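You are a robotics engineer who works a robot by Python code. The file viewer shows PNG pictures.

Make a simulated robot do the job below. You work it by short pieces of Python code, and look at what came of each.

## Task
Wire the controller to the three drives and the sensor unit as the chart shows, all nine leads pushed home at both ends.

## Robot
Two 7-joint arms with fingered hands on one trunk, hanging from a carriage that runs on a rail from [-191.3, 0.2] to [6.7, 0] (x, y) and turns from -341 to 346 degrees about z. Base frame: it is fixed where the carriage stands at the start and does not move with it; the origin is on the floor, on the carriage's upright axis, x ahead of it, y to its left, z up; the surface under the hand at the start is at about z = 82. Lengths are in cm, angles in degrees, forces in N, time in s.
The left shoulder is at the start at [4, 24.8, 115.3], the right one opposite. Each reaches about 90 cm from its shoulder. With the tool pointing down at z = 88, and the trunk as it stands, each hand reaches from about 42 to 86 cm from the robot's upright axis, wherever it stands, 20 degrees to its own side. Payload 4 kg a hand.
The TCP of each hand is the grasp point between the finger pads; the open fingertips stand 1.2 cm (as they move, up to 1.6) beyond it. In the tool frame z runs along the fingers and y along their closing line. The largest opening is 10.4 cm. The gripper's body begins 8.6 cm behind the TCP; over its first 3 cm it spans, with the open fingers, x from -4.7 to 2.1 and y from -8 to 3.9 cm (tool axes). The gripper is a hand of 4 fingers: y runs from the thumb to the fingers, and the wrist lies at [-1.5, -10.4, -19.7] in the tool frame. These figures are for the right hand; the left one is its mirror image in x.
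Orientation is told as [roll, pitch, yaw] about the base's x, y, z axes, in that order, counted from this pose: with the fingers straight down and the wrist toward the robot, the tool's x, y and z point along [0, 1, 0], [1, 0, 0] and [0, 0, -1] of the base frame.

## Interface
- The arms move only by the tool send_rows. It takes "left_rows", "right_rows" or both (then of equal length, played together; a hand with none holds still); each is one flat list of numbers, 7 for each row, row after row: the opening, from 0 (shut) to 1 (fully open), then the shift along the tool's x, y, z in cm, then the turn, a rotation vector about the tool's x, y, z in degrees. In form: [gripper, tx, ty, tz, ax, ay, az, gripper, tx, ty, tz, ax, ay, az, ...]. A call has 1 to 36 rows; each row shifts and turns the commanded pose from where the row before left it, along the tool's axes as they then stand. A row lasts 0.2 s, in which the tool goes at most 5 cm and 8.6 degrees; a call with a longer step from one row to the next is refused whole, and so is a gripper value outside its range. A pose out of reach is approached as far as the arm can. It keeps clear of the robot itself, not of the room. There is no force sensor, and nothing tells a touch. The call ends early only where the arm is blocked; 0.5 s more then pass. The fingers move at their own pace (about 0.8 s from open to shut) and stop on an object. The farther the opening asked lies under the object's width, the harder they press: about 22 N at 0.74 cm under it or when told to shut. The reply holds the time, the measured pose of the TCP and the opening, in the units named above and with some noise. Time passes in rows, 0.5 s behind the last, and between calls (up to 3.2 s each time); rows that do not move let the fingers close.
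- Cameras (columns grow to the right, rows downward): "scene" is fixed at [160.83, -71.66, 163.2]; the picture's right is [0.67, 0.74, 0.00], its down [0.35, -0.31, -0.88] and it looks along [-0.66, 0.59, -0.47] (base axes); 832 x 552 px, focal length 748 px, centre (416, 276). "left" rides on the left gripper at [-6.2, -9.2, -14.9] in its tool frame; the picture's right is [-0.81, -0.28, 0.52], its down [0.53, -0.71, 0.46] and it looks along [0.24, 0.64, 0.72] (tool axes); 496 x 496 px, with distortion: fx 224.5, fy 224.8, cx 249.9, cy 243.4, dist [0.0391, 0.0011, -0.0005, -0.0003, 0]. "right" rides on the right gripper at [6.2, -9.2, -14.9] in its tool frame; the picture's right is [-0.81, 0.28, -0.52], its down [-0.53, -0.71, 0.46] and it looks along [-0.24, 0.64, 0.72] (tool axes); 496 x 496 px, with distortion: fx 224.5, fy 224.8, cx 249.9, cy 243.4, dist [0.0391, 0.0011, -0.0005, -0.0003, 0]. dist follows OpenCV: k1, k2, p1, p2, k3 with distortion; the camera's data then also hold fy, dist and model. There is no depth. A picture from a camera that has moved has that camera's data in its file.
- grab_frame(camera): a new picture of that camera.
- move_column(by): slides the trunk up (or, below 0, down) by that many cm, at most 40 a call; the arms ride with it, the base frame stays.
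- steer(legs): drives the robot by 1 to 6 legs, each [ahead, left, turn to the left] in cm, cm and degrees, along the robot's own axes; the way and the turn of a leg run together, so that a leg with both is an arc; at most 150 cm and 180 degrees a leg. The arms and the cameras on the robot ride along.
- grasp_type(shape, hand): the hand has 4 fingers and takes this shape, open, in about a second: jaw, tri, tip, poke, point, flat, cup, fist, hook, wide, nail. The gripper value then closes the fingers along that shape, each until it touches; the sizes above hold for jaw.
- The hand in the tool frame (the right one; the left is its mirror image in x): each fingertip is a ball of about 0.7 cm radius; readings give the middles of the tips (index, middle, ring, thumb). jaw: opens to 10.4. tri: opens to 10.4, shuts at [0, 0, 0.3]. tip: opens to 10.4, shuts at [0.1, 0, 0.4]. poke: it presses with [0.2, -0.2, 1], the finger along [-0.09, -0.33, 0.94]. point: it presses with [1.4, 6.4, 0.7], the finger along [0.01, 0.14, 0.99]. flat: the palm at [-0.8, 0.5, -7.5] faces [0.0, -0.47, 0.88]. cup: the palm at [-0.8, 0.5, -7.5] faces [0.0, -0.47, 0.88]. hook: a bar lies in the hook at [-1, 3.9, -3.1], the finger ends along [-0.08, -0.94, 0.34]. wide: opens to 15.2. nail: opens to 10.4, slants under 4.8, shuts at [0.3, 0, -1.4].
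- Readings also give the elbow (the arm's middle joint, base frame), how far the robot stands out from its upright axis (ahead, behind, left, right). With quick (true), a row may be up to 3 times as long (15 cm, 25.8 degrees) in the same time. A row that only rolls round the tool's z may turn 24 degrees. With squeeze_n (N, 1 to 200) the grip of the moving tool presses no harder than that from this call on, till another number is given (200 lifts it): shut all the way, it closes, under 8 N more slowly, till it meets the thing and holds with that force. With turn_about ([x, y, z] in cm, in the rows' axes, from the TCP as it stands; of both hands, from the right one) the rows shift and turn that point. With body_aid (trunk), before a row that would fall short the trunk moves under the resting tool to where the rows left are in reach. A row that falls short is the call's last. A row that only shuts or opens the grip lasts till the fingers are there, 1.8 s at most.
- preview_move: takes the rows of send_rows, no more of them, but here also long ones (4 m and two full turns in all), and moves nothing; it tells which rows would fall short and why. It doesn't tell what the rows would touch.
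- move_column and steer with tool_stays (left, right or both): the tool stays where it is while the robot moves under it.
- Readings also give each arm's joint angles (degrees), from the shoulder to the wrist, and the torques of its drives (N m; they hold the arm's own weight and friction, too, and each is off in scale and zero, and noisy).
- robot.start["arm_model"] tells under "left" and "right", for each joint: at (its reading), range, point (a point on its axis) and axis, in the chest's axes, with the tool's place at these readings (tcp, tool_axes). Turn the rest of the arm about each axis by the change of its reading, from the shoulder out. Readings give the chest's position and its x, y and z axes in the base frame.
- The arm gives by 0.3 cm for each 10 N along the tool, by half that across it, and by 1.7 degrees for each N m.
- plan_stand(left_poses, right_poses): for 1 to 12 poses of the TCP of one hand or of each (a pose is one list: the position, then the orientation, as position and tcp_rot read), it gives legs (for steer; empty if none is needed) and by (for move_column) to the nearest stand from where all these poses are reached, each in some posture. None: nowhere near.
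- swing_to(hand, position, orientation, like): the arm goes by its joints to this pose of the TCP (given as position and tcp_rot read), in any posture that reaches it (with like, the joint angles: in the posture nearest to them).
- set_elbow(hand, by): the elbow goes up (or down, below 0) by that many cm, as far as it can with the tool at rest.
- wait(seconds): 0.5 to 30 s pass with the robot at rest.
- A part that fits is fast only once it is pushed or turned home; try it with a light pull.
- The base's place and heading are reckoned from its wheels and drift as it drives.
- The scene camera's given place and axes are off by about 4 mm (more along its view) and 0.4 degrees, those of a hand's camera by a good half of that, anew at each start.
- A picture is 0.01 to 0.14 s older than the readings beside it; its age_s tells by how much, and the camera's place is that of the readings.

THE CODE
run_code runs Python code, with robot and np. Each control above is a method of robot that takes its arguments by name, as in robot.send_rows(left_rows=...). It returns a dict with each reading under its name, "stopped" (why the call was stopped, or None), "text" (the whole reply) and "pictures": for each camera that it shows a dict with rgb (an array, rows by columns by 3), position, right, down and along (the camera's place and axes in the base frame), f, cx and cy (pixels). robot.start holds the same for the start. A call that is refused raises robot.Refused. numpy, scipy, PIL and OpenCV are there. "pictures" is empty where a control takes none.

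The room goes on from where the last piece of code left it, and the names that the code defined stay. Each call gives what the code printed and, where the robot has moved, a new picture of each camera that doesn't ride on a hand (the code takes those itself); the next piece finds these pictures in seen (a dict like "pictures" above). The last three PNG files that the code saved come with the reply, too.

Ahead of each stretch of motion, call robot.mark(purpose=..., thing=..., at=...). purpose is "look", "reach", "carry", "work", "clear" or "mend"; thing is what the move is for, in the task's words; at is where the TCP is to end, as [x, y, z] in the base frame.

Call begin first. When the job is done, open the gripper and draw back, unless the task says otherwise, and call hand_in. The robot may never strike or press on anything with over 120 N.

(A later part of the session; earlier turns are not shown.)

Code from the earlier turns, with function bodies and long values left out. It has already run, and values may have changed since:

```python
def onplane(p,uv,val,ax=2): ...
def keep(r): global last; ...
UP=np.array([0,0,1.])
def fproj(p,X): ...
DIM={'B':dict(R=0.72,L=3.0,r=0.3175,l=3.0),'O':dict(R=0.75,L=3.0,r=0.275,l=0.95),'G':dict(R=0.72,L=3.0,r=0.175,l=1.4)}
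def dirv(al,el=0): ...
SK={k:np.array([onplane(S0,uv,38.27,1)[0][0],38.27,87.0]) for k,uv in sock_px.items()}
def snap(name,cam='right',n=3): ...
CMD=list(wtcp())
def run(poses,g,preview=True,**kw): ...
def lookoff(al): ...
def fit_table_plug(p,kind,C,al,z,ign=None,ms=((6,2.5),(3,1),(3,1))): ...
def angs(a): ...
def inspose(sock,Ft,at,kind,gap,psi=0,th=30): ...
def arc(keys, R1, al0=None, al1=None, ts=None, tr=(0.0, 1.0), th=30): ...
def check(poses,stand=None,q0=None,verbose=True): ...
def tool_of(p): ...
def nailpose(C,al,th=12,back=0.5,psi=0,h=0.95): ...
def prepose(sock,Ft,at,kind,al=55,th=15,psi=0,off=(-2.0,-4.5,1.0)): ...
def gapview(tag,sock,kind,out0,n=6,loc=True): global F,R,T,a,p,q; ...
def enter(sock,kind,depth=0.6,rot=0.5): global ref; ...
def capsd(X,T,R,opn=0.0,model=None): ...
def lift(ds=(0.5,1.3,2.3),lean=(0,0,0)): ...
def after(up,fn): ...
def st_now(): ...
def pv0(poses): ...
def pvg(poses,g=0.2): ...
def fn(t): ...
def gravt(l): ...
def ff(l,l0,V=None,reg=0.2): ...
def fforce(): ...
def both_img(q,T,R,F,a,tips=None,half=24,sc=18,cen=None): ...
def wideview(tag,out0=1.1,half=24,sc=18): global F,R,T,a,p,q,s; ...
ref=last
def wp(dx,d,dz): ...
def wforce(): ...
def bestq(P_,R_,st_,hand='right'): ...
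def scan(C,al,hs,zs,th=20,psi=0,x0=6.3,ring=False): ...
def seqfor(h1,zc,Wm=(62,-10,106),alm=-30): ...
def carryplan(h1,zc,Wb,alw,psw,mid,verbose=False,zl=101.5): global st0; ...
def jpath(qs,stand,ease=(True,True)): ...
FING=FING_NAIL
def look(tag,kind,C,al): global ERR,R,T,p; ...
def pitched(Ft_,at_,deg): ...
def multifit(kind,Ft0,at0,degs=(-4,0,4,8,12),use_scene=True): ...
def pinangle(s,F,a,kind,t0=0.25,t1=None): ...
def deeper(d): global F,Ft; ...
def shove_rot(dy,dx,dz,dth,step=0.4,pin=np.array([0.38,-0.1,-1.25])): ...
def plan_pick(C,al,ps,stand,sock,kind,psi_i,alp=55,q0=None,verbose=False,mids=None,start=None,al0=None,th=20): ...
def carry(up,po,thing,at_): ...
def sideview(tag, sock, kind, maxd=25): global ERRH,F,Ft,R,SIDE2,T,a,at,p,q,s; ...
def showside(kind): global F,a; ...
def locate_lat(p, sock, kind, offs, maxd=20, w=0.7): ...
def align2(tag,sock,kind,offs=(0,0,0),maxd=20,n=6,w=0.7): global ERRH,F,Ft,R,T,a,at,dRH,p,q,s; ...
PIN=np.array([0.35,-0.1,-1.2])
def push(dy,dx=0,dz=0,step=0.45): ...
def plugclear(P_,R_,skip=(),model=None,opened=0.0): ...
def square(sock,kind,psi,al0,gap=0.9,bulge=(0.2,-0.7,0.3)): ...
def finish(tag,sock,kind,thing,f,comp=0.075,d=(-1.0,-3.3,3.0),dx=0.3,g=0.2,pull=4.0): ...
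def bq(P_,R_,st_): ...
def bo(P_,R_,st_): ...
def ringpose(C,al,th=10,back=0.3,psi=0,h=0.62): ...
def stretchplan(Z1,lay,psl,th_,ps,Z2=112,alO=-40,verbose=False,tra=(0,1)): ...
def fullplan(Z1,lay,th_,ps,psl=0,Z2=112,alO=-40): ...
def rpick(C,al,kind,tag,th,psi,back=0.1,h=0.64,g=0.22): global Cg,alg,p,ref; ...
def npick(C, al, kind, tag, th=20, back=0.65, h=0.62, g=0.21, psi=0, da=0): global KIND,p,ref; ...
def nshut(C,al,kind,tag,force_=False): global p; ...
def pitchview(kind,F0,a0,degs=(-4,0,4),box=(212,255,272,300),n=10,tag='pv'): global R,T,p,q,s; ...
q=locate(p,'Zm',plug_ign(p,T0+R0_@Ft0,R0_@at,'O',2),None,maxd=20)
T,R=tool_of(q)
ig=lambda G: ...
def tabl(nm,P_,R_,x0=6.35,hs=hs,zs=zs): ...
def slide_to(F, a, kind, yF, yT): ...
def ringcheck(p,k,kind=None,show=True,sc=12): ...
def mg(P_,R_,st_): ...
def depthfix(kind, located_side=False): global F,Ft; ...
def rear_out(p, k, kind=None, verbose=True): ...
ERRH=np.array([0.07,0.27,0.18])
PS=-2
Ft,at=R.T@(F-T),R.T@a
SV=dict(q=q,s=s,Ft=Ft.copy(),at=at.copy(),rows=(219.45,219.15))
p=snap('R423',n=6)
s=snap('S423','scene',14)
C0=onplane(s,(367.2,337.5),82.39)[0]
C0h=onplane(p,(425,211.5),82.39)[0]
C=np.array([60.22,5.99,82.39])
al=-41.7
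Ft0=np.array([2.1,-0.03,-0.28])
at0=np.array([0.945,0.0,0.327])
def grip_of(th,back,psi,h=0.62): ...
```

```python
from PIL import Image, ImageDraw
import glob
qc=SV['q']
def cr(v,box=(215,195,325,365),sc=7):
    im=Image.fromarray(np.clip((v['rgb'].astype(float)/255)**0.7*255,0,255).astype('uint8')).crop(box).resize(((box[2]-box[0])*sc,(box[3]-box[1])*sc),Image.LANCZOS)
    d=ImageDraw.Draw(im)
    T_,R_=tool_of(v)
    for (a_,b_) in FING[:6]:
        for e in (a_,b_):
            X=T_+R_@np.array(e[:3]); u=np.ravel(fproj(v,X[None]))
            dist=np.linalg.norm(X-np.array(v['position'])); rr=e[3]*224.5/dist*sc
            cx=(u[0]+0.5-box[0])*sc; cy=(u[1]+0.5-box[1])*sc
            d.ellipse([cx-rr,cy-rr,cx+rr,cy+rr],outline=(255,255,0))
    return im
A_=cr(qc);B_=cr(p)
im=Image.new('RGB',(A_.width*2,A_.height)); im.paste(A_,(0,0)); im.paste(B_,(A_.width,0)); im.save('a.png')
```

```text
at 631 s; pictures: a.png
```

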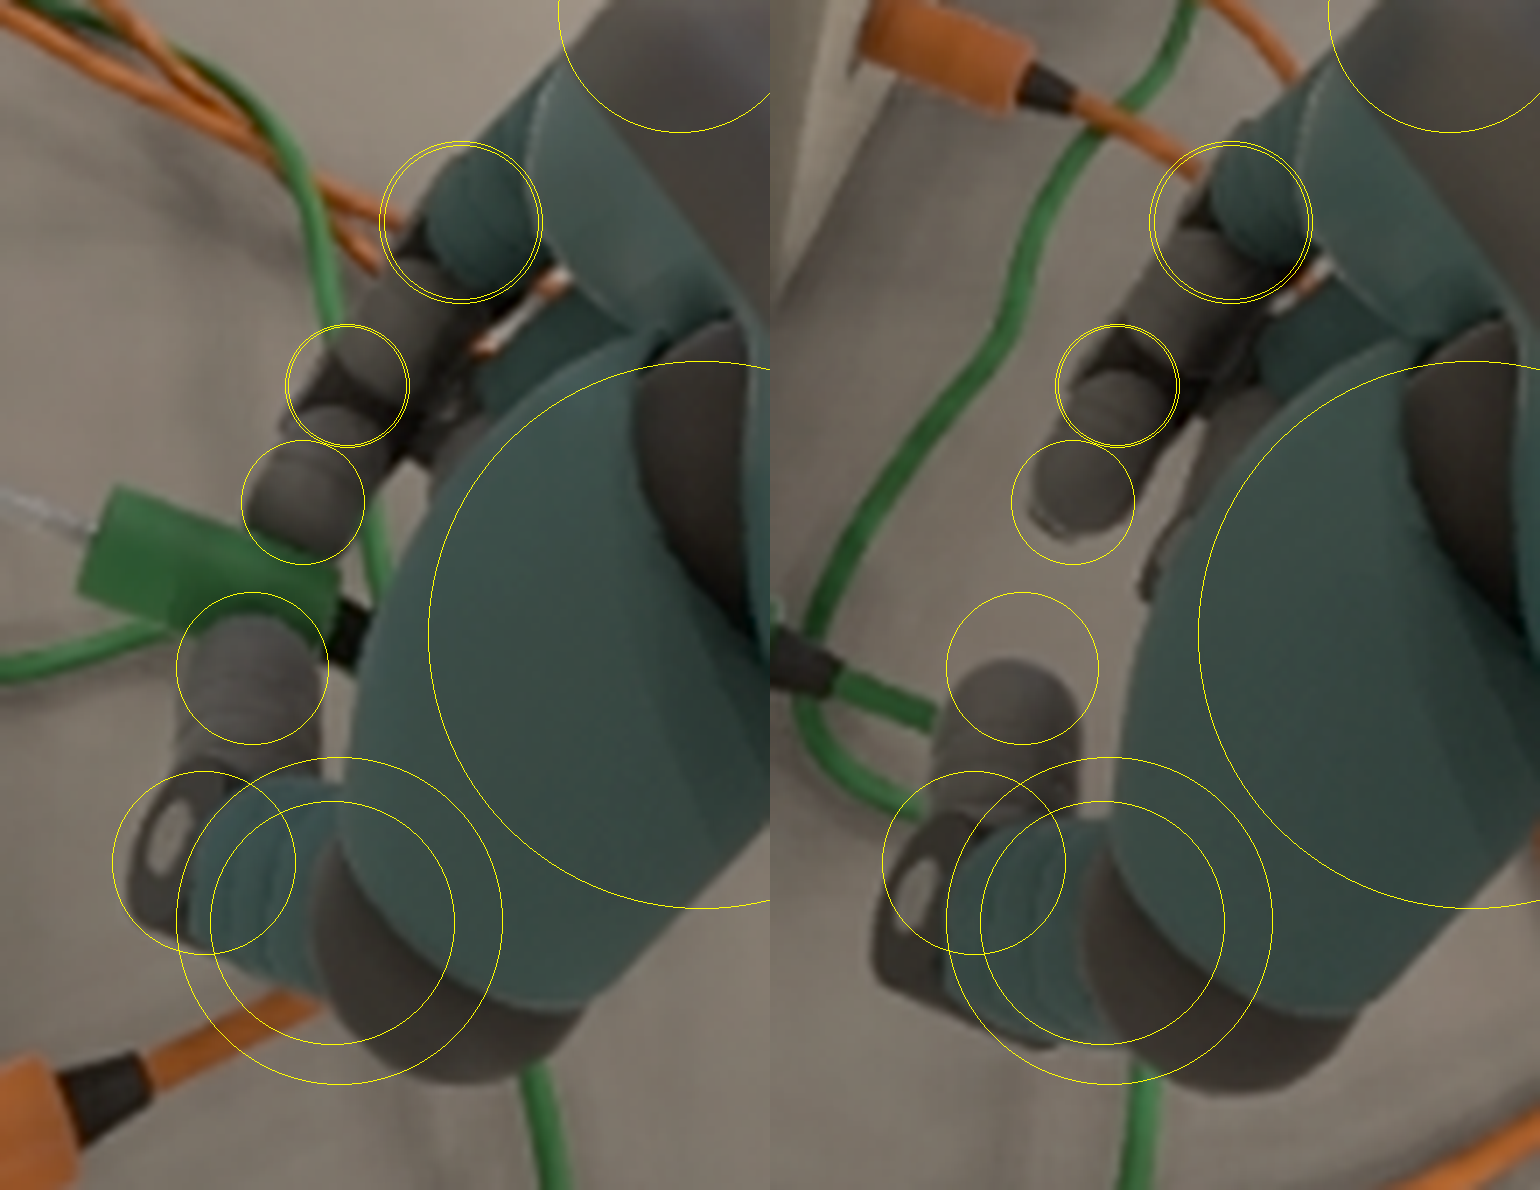

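```python
Pk,Rk=nailpose(C,al,20,back=0.6,psi=-2,h=0.62); Pl=Pk+lookoff(al)+UP*2.0
print(Pk,Pl,CMD[0])
po=arc([CMD[0]+np.array([5,-5,3]),(CMD[0]+Pl)/2+np.array([0,-1,4]),Pl],Rk,al0=90,al1=al,th=20)
r=check(po); print(len(po))
print(pvg(po,0.21))
Pp,Rp=prepose('6',Ft0,at0,'G',al=55,th=20,psi=-5,off=(0.3,-3.8,3.0))
print(Pp)
Pi,Ri=inspose('6',Ft0,at0,'G',-1.4,-5,20)
print(bestq(Pi,Ri,st_now()))
print(bestq(Pk,Rk,st_now()))
```

```text
[59.94  6.19 80.91] [58.7   9.3  86.51] [28.65 33.26 88.88]
n 18 cost 352 margin 18 clear arm/hand/trunk [13.39  5.64 16.24] other arm 23.6 end q [  85.   46. -122.   76.  -79.   94.   39.]
18
every row is in reach
[59.92 32.36 88.77]
(np.float64(31.277523516906598), np.int64(5), array([  81.13,   36.5 , -115.38,   73.98, -132.72,   50.61,  -55.46]))
(np.float64(24.613450367610227), np.int64(3), array([  78.46,   45.74, -122.39,   70.56,  -81.54,   88.56,   34.97]))
at 631 s; pictures: scene
```

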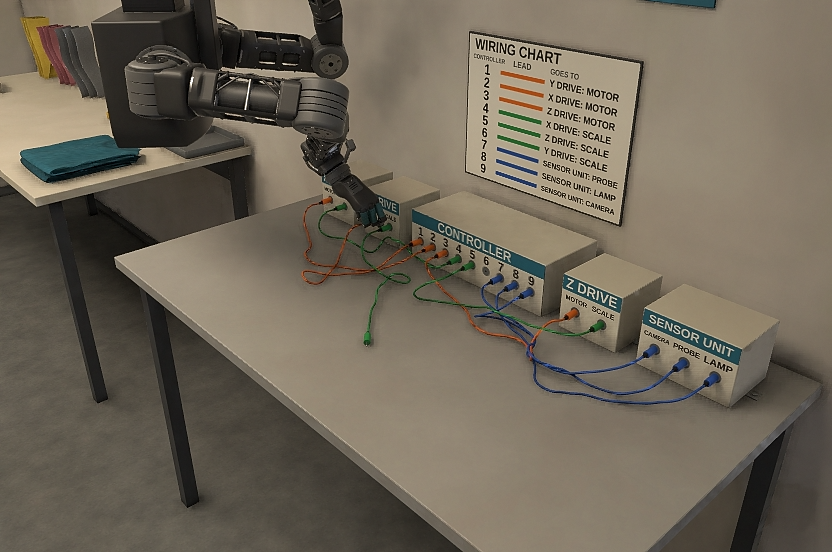

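```python
robot.mark(purpose='reach',thing='free plug of the green lead from Y SCALE',at=[float(x) for x in Pk])
run(po,0.21)
C1,al1=look('424','G',C,al)
print(C1,al1)
```

```text
t 634.7 cmd [58.7   9.3  86.51] err [0.02 0.03 0.  ] [ 0.06  0.22 -0.  ] w 2.24 q [76.1, 48.2, -107.3, 75.0, -87.4, 100.2, 38.8] chest [-2.25, -0.06, 128.81]
ERR [0.27 0.15 0.14] [60.31  5.89 82.39] al -42.2 rms 4.1 moved [ 0.09 -0.1   0.  ]
[60.31  5.89 82.39] -42.2293223571147
at 635 s; pictures: scene, a.png
```

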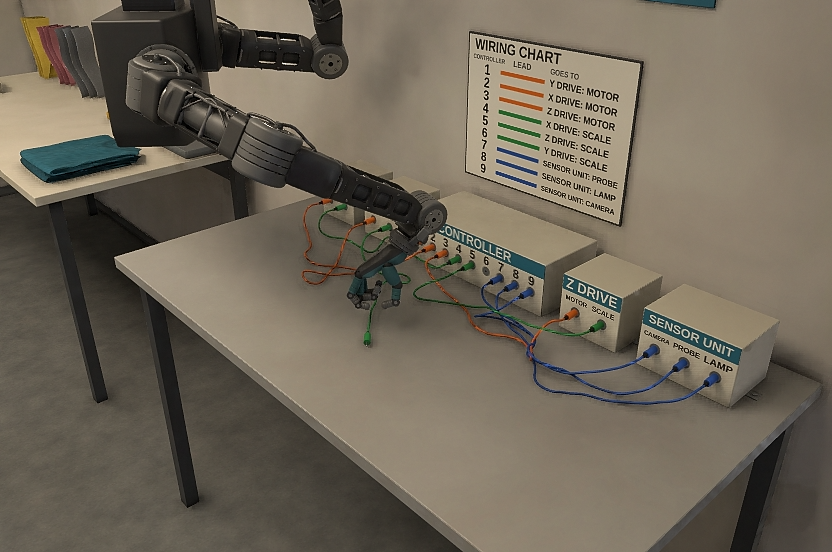

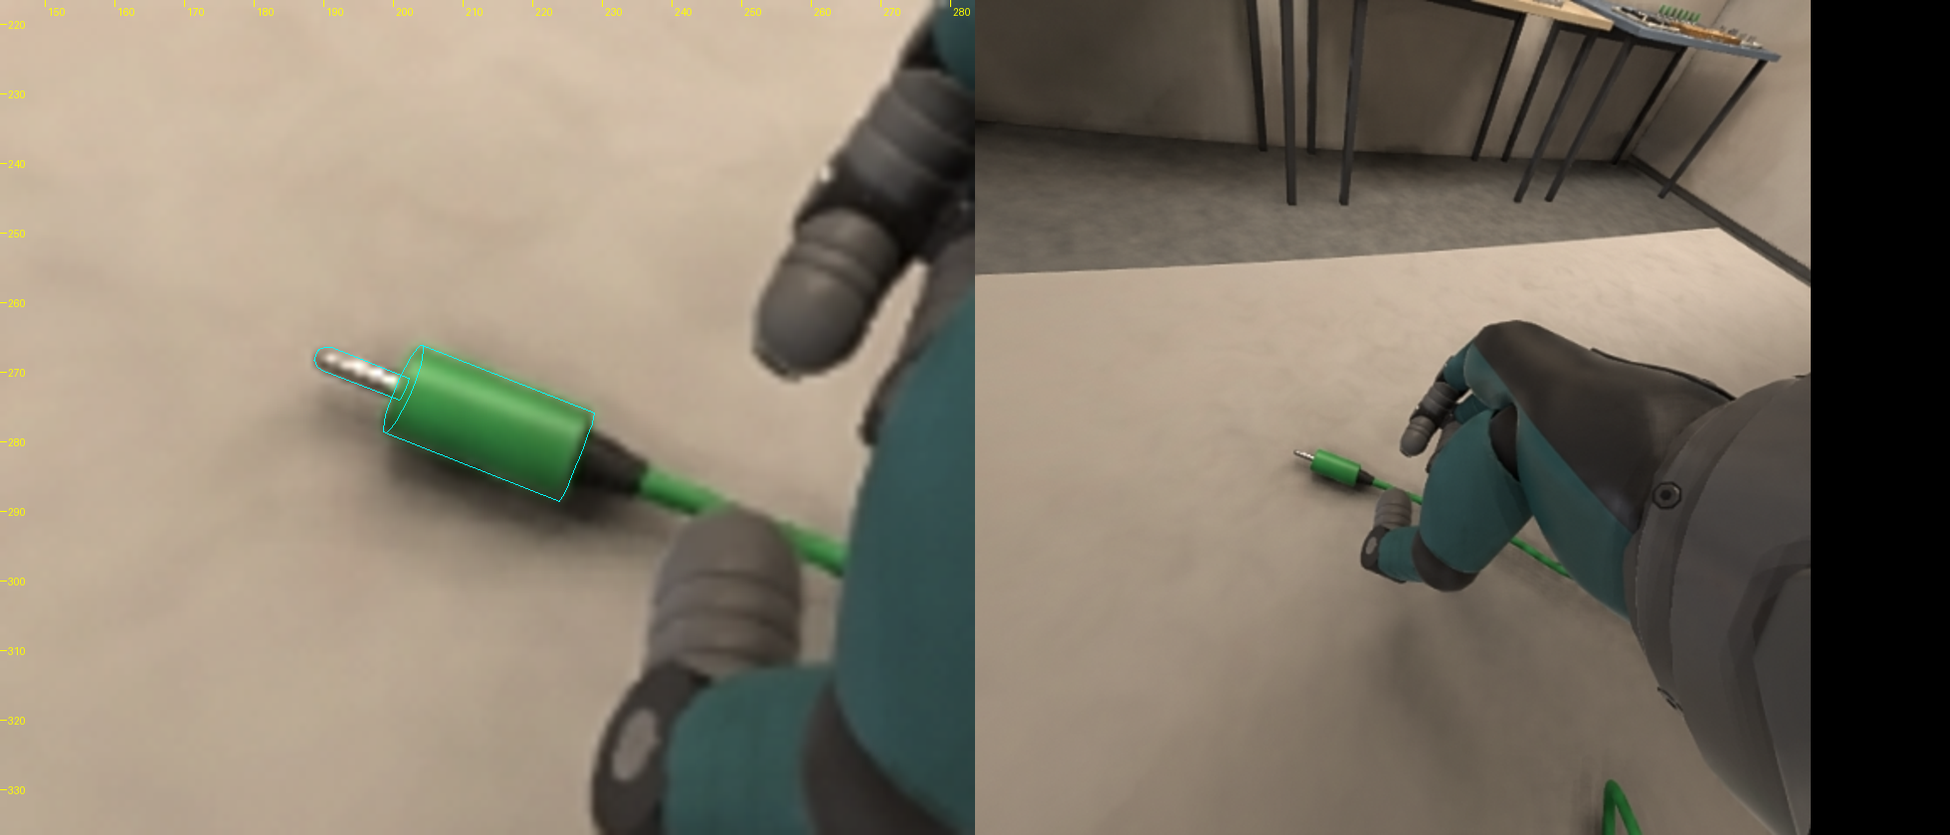

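```python
print('PS was',PS)
npick(C1,al1,'G','425',back=0.65,psi=-2,h=0.62)
print(Ft,at)
```

```text
PS was -2
t 636.2 cmd [59.72  5.97 80.77] err [0.13 0.12 0.48] [0.05 0.36 0.23] w 2.38 q [71.5, 47.7, -110.2, 70.1, -88.3, 93.6, 35.3] chest [-2.29, -0.05, 128.85]
on the table F [-1.96 -1.07  8.64] pinch behind the front 2.13 lateral -0.17 above 0.44, plug turned 3.4, rms 3.6
shut 636.9 1.55 [ 0.31  1.3  -1.52] [ 0.29 -1.34 -1.52]
shut 637.6 1.19 [ 0.38  1.09 -1.57] [ 0.35 -1.2  -1.61]
on the table [ 2.2  -0.07 -0.5 ] [ 0.94 -0.1   0.34] 3.5
[ 2.2  -0.07 -0.5 ] [ 0.94 -0.1   0.34]
at 638 s; pictures: scene, b.png
```

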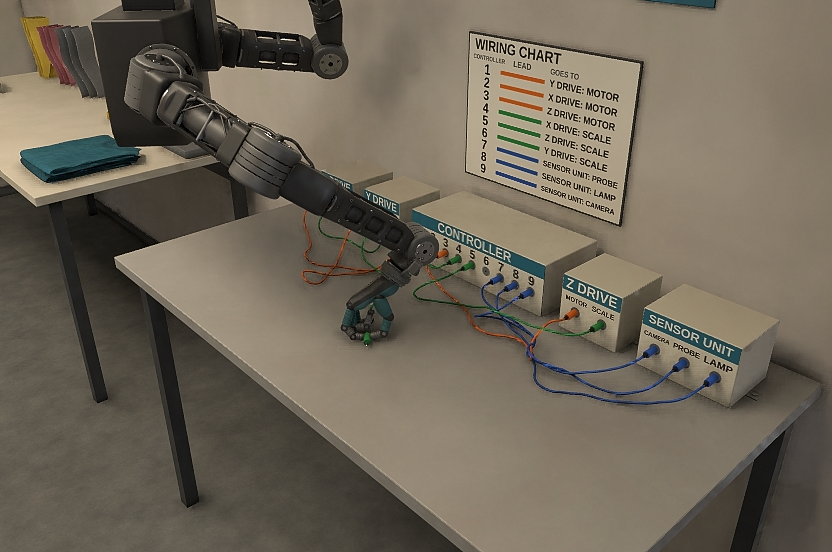

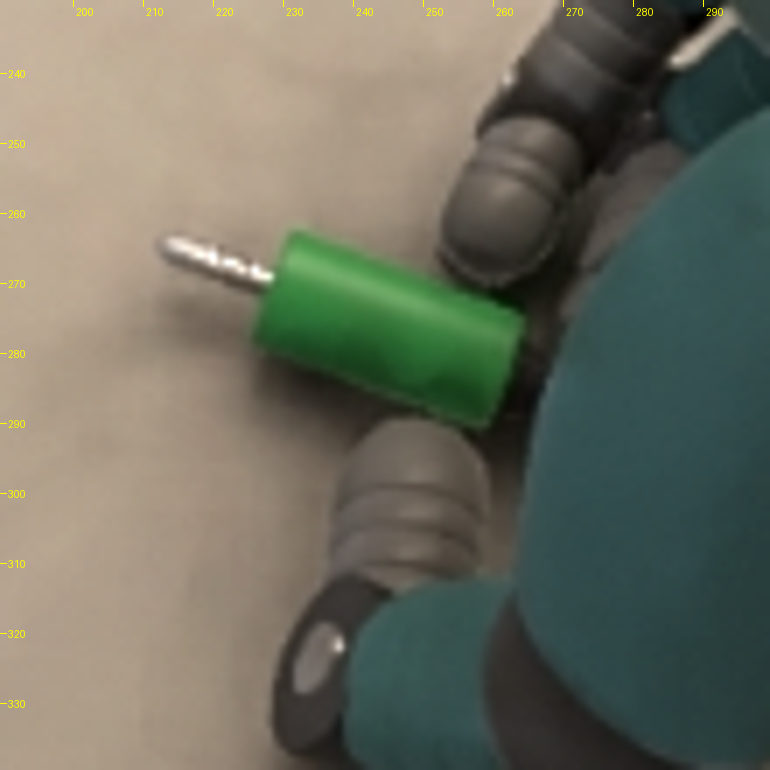

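```python
p=snap('R426',n=4)
im=Image.fromarray(np.clip((p['rgb'].astype(float)/255)**0.8*255,0,255).astype('uint8')).crop((195,235,295,325)).resize((1000,900),Image.LANCZOS); im.save('a.png')
Pk=CMD[0].copy()
up=lift(lean=(-0.15,0.15,0))
Pp,Rp=prepose('6',Ft,at,'G',al=55,th=20,psi=-5,off=(0.3,-3.8,3.0))
mid=np.array([59.0,18.0,91.5])
po=after(up,lambda:arc([Pk+np.array([-1.0,2.5,7]),mid,Pp],Rp,al0=al1,al1=55,tr=(0.1,1),th=20))
print(Pp,len(up),len(po))
r=check(up+po)
print(pv0(up+po))
print([plugclear(*x)[0] for x in po[-6:]])
```

```text
[59.78 32.46 88.52] 3 14
n 17 cost 253 margin 18 clear arm/hand/trunk [ 8.89  0.39 18.46] other arm 42.6 end q [  86.   32. -118.   78. -121.   78.  -21.]
every row is in reach
[9.14, 7.45, 5.81, 4.26, 3.13, 2.59]
at 638 s; pictures: scene, a.png
```

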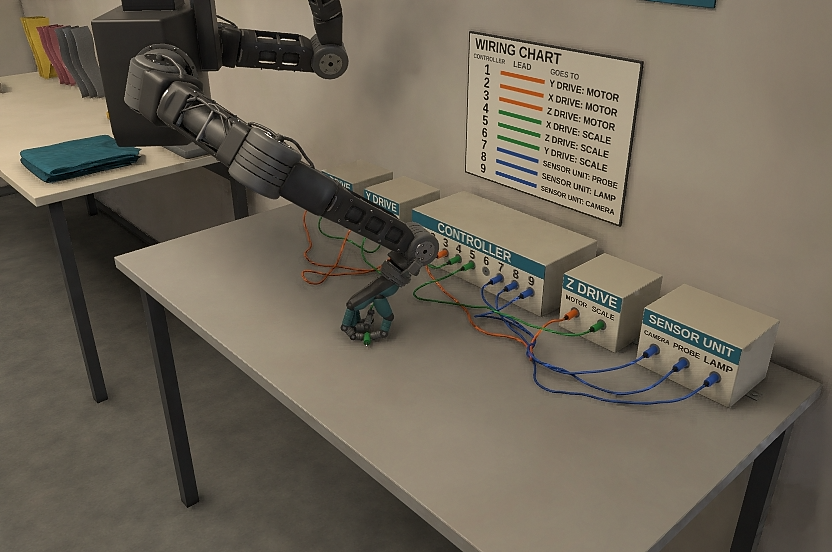

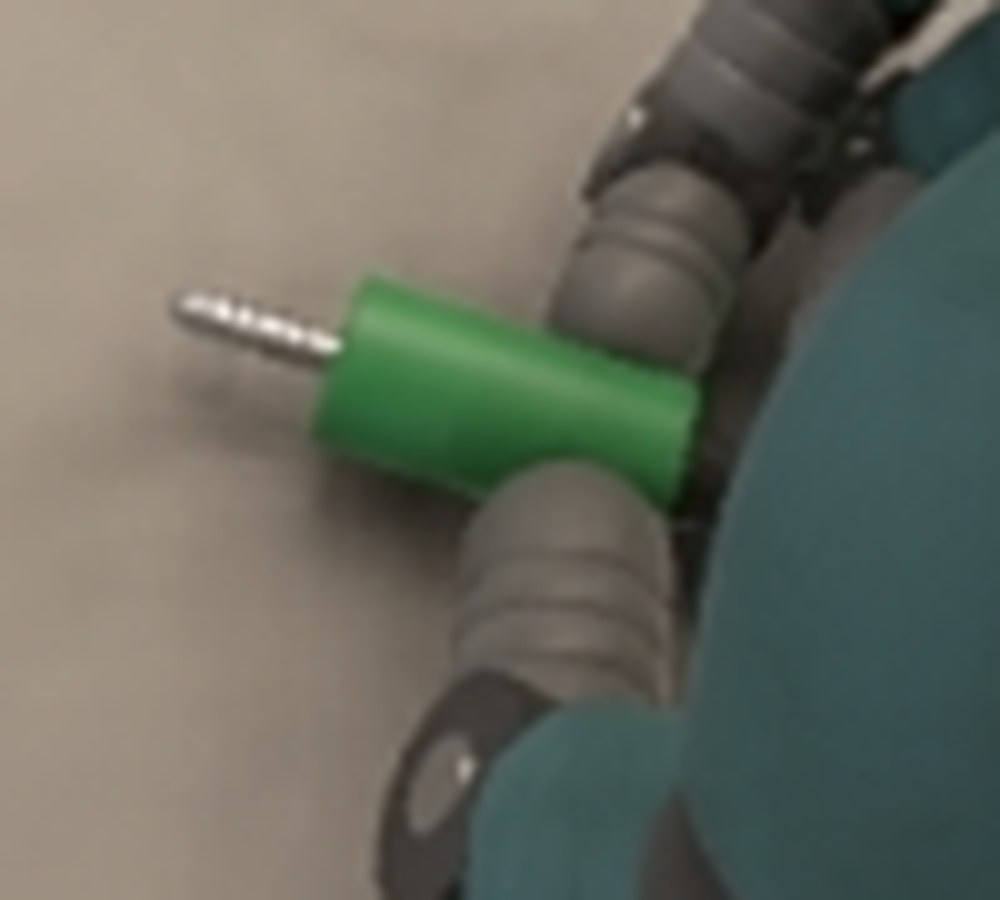

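```python
carry(up,po,'green lead plug to controller socket 6',[float(x) for x in Pp])
sideview('427','6','G')
```

```text
t 638.7 cmd [59.57  6.12 83.07] err [0.04 0.18 0.07] [0.21 0.08 0.13] w 0.99 q [73.5, 49.9, -109.8, 73.9, -88.4, 95.4, 36.8] chest [-2.32, -0.03, 128.83]
[0.39, 1.08, -1.44] [0.3, -1.37, -1.61]
t 641.9 cmd [59.78 32.46 88.52] err [0.15 0.12 0.19] [-0.24 -0.15 -0.14] w 0.88 q [85.0, 31.4, -117.1, 76.7, -121.7, 78.4, -21.7] chest [-2.33, -0.04, 128.85]
[0.39, 1.08, -1.44] [0.34, -1.16, -1.56]
no socket in view
was [ 2.2  -0.07 -0.5 ] [ 0.94 -0.1   0.34] hand only [ 2.18 -0.14 -0.47] [ 0.94 -0.    0.34]
   -5 [ 2.19 -0.03 -0.2 ] [ 0.96 -0.09  0.27] 5.338 [476.7 264.3]
   0 [ 2.18 -0.01 -0.17] [ 0.96 -0.08  0.28] 5.331 [476.7 264.6]
   5 [ 2.2  -0.05 -0.23] [ 0.96 -0.09  0.26] 5.331 [476.6 264.1]
   10 [ 2.21 -0.05 -0.24] [ 0.96 -0.09  0.26] 5.315 [476.6 264. ]
T-CMD [0.12 0.26 0.17] took 3
at 642 s; pictures: scene, a.png
```

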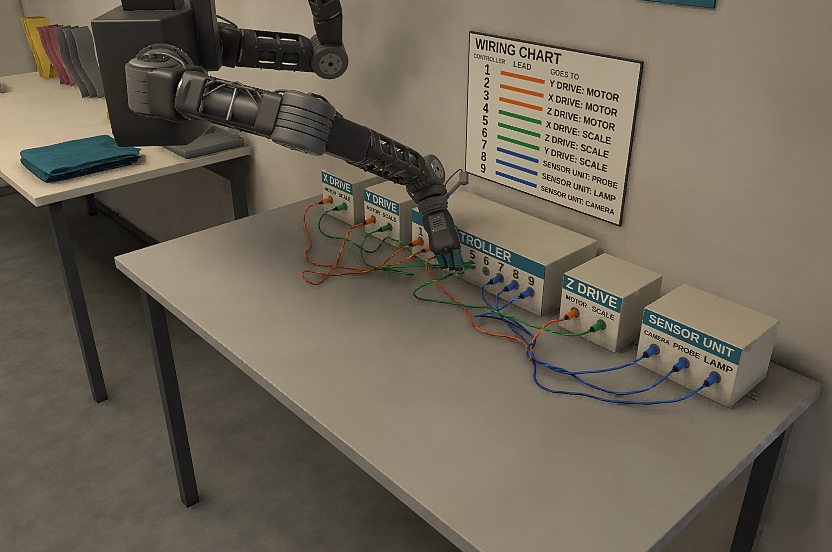

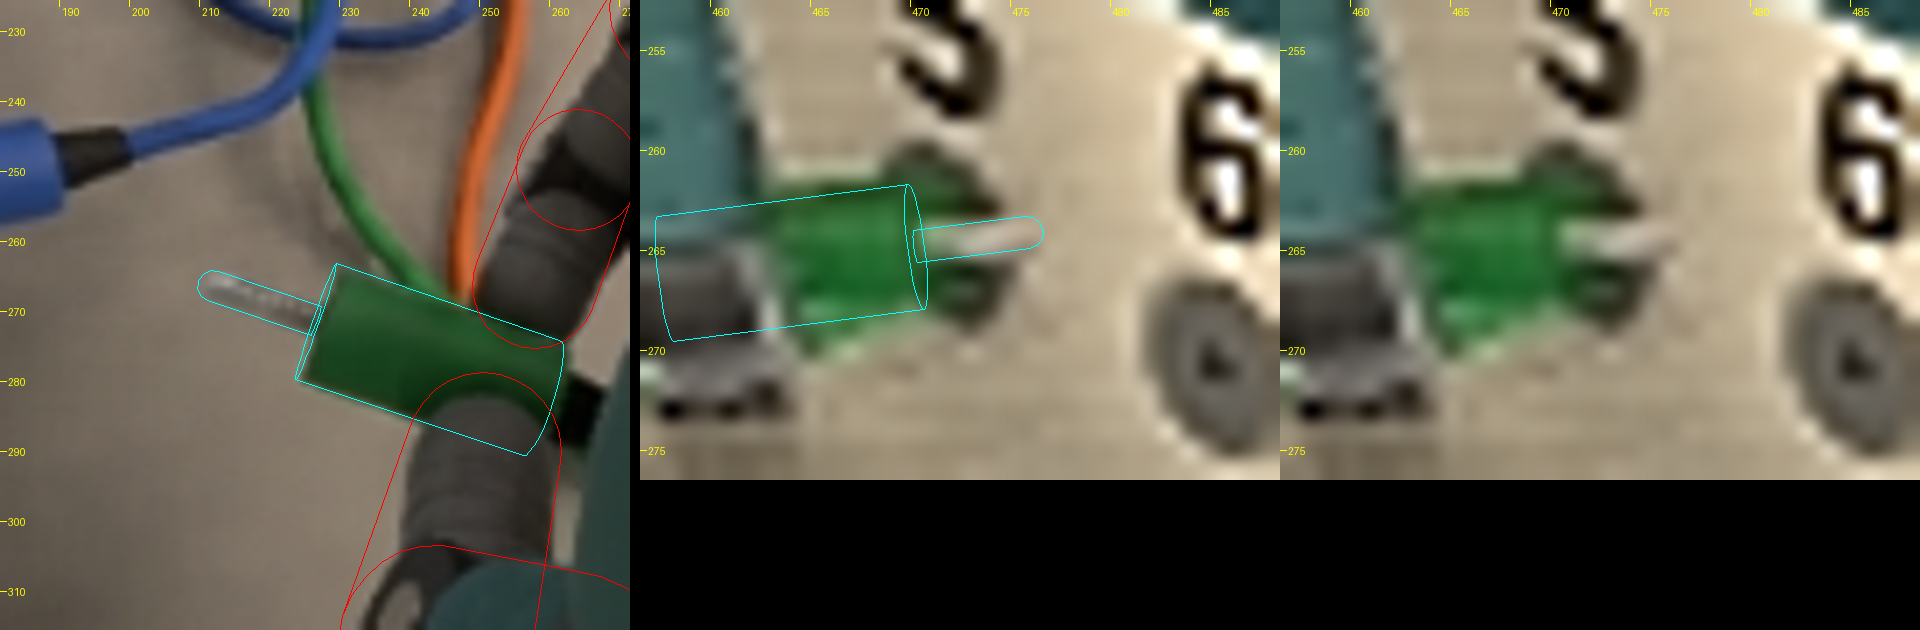

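```python
img=s['flt'] if s['flt'].ndim==3 else s['rgb']
img=np.array(img,float)
np.set_printoptions(linewidth=200,precision=2,suppress=True)
print('rows',np.arange(259,271))
for x in range(463,479):
    print(x,'R',img[259:271,x,0].round(0).astype(int),'G',img[259:271,x,1].round(0).astype(int))
for i in range(4):
    F_=T+R@SIDE2[i][0]; a_=R@SIDE2[i][1]
    print(fproj(s,np.array([F_,F_+1.4*a_,F_-1.3*a_])).round(2).tolist())
for yF,yT in ((264.4,264.4),(264.5,264.3),(264.4,264.2),(264.6,264.2)):
    F,a=slide_to(T+R@SIDE2[0][0],R@SIDE2[0][1],'G',yF,yT); print(yF,yT,R.T@(F-T),R.T@a, angs(a))
```

```text
rows [259 260 261 262 263 264 265 266 267 268 269 270]
463 R [108  84  70  48  21  28  46  54  63  93  98  70] G [104  82  73  61  42  48  61  64  70  96  98  69]
464 R [ 99  93 104  44  28  36  26  40  34  36  49  79] G [ 92  87 104  57  52  64  53  63  53  50  58  81]
465 R [96 88 97 43 25 30 21 22 14 52 36 42] G [88 82 96 57 52 63 56 56 46 81 57 51]
466 R [97 91 97 24 26 35 20 14 16 43 41 69] G [89 84 98 40 56 69 58 54 55 80 69 81]
467 R [94 87 97 24 26 33 23 19 14 33 40 95] G [ 86  81  99  42  57  70  62  60  55  70  66 103]
468 R [93 93 90 21 26 30 21 19 17 35 66 85] G [86 88 94 41 58 68 61 59 56 69 84 88]
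469 R [94 75 39 21 28 35 25 22 17 39 73 85] G [87 72 45 42 61 71 63 61 55 66 84 83]
470 R [100  47  37  26  20  29  25  21  24  58  80  91] G [93 45 44 49 50 59 56 55 55 79 86 86]
471 R [104  39  36  32  21  74  54  19  16  45  84  85] G [98 36 43 51 43 91 72 43 39 58 85 79]
472 R [117  82  32  33  21  82  66  17  31  28  74  84] G [111  79  35  45  35  89  73  31  45  34  72  78]
473 R [111 103  52  32  20  86  94  15  37  25  53 100] G [105  97  50  35  23  86  95  22  43  26  50  94]
474 R [ 99 100 103  68  29 105  95  33  29  41  78  91] G [ 92  93  97  64  25 100  92  33  29  38  73  84]
475 R [103 100 101  94  82 109  87  53  68  87  92  88] G [ 96  92  94  87  75 101  81  48  63  81  85  81]
476 R [104 103 100  93  93 105  84 106  97  90  90  99] G [96 94 92 85 85 96 76 99 89 82 83 91]
477 R [104 101 103 103 104 101 106 103 104  97  90 100] G [95 92 95 95 96 93 98 95 96 89 82 92]
478 R [105 106 108 101 102 106 105 102 104  99 104 101] G [96 97 99 92 93 98 97 93 95 90 95 93]
[[470.29, 265.06], [476.65, 264.35], [464.38, 265.72]]
[[470.29, 265.23], [476.65, 264.58], [464.37, 265.84]]
[[470.29, 264.89], [476.65, 264.09], [464.39, 265.62]]
[[470.3, 264.84], [476.65, 264.02], [464.39, 265.61]]
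pin length 1.40387267654445
264.4 264.4 [ 2.22 -0.1  -0.32] [ 0.93 -0.03  0.36] [51.18 -1.79]
pin length 1.3996072322789814
264.5 264.3 [ 2.22 -0.09 -0.3 ] [ 0.94 -0.05  0.34] [51.98 -0.2 ]
pin length 1.3979093059068566
264.4 264.2 [ 2.22 -0.1  -0.32] [ 0.94 -0.05  0.34] [51.98 -0.2 ]
pin length 1.3966979288926469
264.6 264.2 [ 2.21 -0.08 -0.28] [ 0.95 -0.06  0.31] [52.78  1.4 ]
at 642 s; pictures: none, as the robot has not moved
```

```python
F,a=slide_to(T+R@SIDE2[0][0],R@SIDE2[0][1],'G',264.47,264.35); Ft,at=R.T@(F-T),R.T@a
print(Ft,at)
SV=dict(q=q,s=s,Ft=Ft.copy(),at=at.copy(),rows=(264.47,264.35))
for ps in (-9,-8,-7,-6,-5,-4,-3,-2):
    out=[]
    for gap in (0.9,-0.5,-1.0,-1.4,-1.65):
        P_,R_=inspose('6',Ft,at,'G',gap,ps,20); out.append(plugclear(P_,R_)[:2])
    print(ps,out)
```

```text
pin length 1.4013211403581969
[ 2.22 -0.09 -0.3 ] [ 0.94 -0.04  0.35]
-9 [(0.14, '7'), (0.09, '7'), (-0.17, '7'), (-0.2, '7'), (-0.2, '7')]
-8 [(0.19, '7'), (0.08, '5'), (-0.12, '7'), (-0.15, '7'), (-0.15, '7')]
-7 [(0.24, '7'), (0.03, '5'), (-0.08, '7'), (-0.1, '7'), (-0.1, '7')]
-6 [(0.23, '5'), (-0.03, '5'), (-0.1, '5'), (-0.1, '5'), (-0.1, '5')]
-5 [(0.18, '5'), (-0.08, '5'), (-0.16, '5'), (-0.16, '5'), (-0.16, '5')]
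-4 [(0.12, '5'), (-0.13, '5'), (-0.22, '5'), (-0.22, '5'), (-0.22, '5')]
-3 [(0.06, '5'), (-0.18, '5'), (-0.27, '5'), (-0.27, '5'), (-0.27, '5')]
-2 [(0.01, '5'), (-0.23, '5'), (-0.33, '5'), (-0.33, '5'), (-0.33, '5')]
at 642 s; pictures: none, as the robot has not moved
```

```python
import dis
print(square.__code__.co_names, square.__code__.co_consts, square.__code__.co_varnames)
P_,R_=inspose('6',Ft,at,'G',0.9,-6,20)
for b in ((0.2,-0.7,0.3),(0.3,-0.4,1.0),(0.4,-0.7,0.9),(0.0,-0.5,1.2)):
    po=arc([(CMD[0]+P_)/2+np.array(b),P_-ERRH],R_,al0=55,al1=90,th=20)
    print(b,[plugclear(x[0]+ERRH,x[1])[0] for x in po])
```

```text
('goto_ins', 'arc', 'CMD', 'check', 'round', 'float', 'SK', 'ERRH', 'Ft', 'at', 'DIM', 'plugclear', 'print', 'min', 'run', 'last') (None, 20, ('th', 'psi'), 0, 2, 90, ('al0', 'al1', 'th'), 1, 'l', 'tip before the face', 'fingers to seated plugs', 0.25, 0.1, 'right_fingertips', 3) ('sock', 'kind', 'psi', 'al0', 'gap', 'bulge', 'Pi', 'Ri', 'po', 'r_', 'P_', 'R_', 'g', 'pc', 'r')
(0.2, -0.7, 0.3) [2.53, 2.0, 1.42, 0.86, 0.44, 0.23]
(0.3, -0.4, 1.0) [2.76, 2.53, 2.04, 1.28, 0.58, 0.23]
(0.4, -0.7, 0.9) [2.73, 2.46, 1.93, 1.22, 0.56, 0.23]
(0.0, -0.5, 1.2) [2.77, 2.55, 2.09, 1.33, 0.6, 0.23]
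at 642 s; pictures: none, as the robot has not moved
```

```python
robot.mark(purpose='carry',thing='green lead plug to controller socket 6',at=[float(x) for x in P_])
square('6','G',-6,55,bulge=(0.3,-0.5,0.8))
r=align2('428','6','G',w=0.2,maxd=24)
print(depthfix('G'))
```

```text
n 6 cost 92 margin 23 clear arm/hand/trunk [ 9.1   4.29 18.65] other arm 42.6 end q [  86.   39. -124.   79. -133.   48.  -48.]
tip before the face [3.2, 2.7, 2.2, 1.6, 1.1, 0.9] fingers to seated plugs [2.65, 2.26, 1.71, 1.07, 0.52, 0.24]
t 643.7 cmd [61.34 34.3  85.51] err [0.   0.2  0.14] [ 0.36 -0.08 -0.01] w 0.89 q [84.6, 39.1, -121.5, 78.9, -133.2, 48.7, -48.3] chest [-2.32, -0.03, 128.85]
[0.39, 1.08, -1.44] [0.24, -1.3, -1.45]
located on ['4*', '5*', '6', '7*', '8*', '9*'] dropped [] shift [-0.04  0.13  0.04  0.    0.01 -0.09] sd [0.01 0.01 0.03] res [0.48 0.52 0.21 0.05 0.78 0.74]
along the sight: reading minus located 0.02
was [ 2.22 -0.09 -0.3 ] [ 0.94 -0.04  0.35]
now [ 2.18 -0.1  -0.32] [ 0.94 -0.01  0.35] 2.3 T-CMD [0.02 0.34 0.31]
tip-socket [-0.07 -0.86  0.17] yaw -1.6 pitch 0.3
offset [-0.03  0.13  0.03] depth change 0.08
0.07839699325124211
at 644 s; pictures: scene, a.png
```

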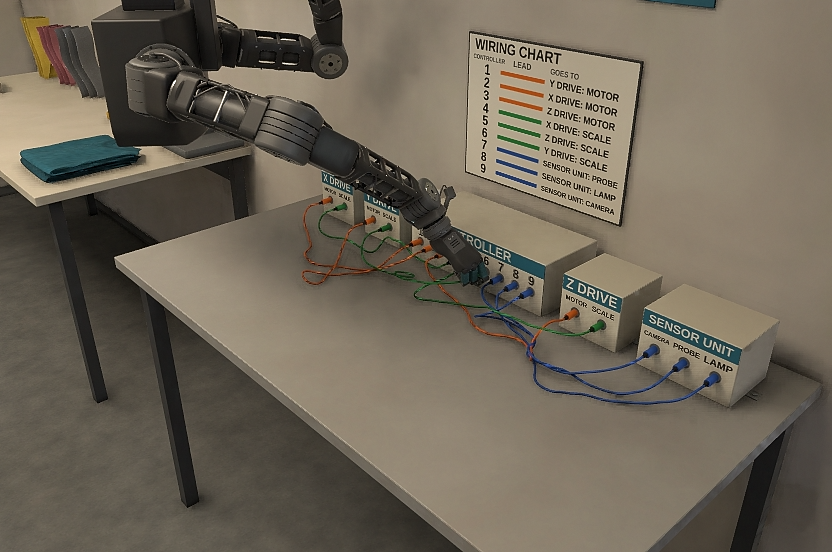

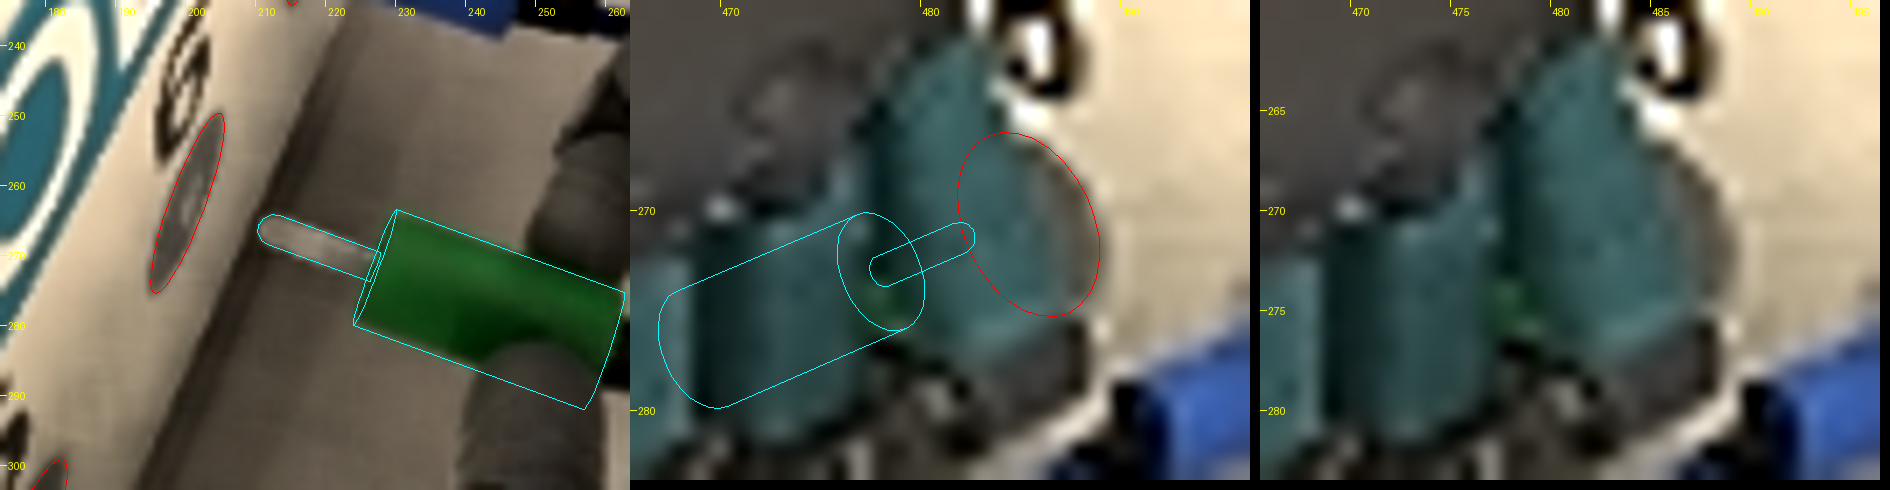

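```python
pp=snap('R429',n=4)
Image.fromarray(np.clip((pp['rgb'].astype(float)/255)**0.7*255,0,255).astype('uint8')).crop((150,175,330,375)).resize((1080,1200),Image.LANCZOS).save('a.png')
print(plugclear(CMD[0]+ERRH,CMD[1]))
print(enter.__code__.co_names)
```

```text
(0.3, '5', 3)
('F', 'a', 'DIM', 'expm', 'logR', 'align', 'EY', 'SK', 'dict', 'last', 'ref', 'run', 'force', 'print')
at 644 s; pictures: a.png
```

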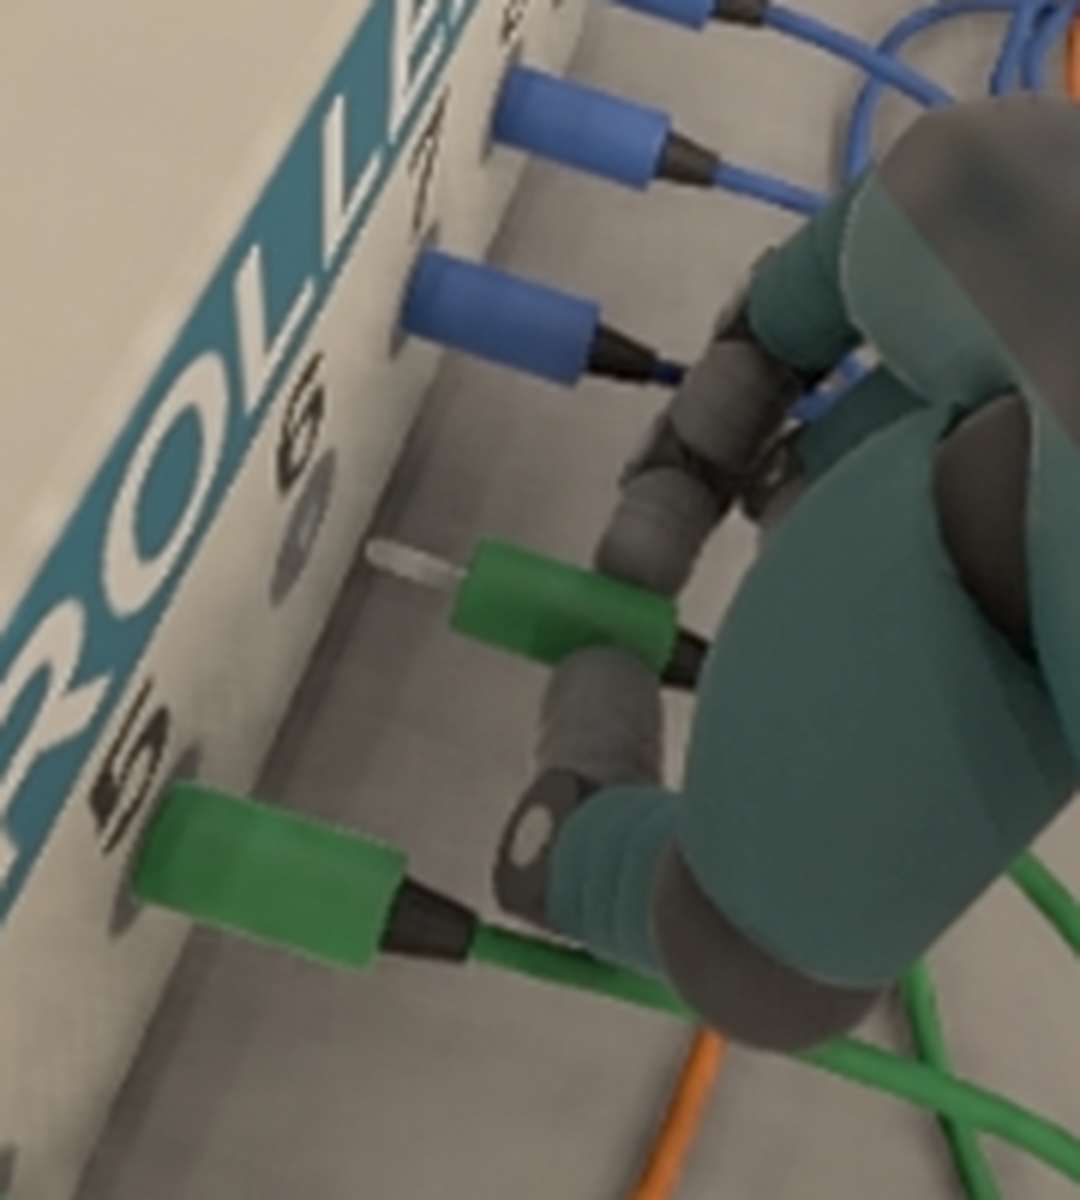

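```python
robot.mark(purpose='work',thing='green lead plug into controller socket 6',at=[float(CMD[0][0]),float(CMD[0][1]+2.3),float(CMD[0][2])])
f=enter('6','G',depth=0.6,rot=0.5); f=ff(last,ref,PIN,0.1)[0]
print(f)
gapview('430','6','G',1.0)
pp=snap('R430b',n=4)
def big(pp,name='b.png'):
    Image.fromarray(np.clip((pp['rgb'].astype(float)/255)**0.7*255,0,255).astype('uint8')).crop((160,195,320,365)).resize((960,1020),Image.LANCZOS).save(name)
big(pp)
```

```text
t 644.9 cmd [61.45 35.76 85.35] err [ 0.24 -0.07  0.21] [ 0.13  0.04 -0.17] w 0.88 q [85.2, 36.4, -122.9, 75.6, -130.3, 47.2, -49.9] chest [-2.23, -0.05, 128.78]
F [-2.27 -4.38  2.81] [[0.35, 1.04, -1.39], [-0.85, -0.22, -5.92], [-2.55, -0.43, -6.64], [0.24, -1.3, -1.45]]
[-1.91 -4.29  2.54]
located on ['4*', '5*', '6', '8*', '9*'] dropped [] shift [-0.17  0.06  0.14  0.01 -0.01 -0.12] sd [0.01 0.01 0.03] res [0.42 0.67 0.13 0.39 0.4 ]
camera before the face 2.17 T-CMD [0.05 0.1  0.26] out, yaw, pitch [ 1.07 -0.32  1.27]
at 645 s; pictures: scene, a.png, b.png
```

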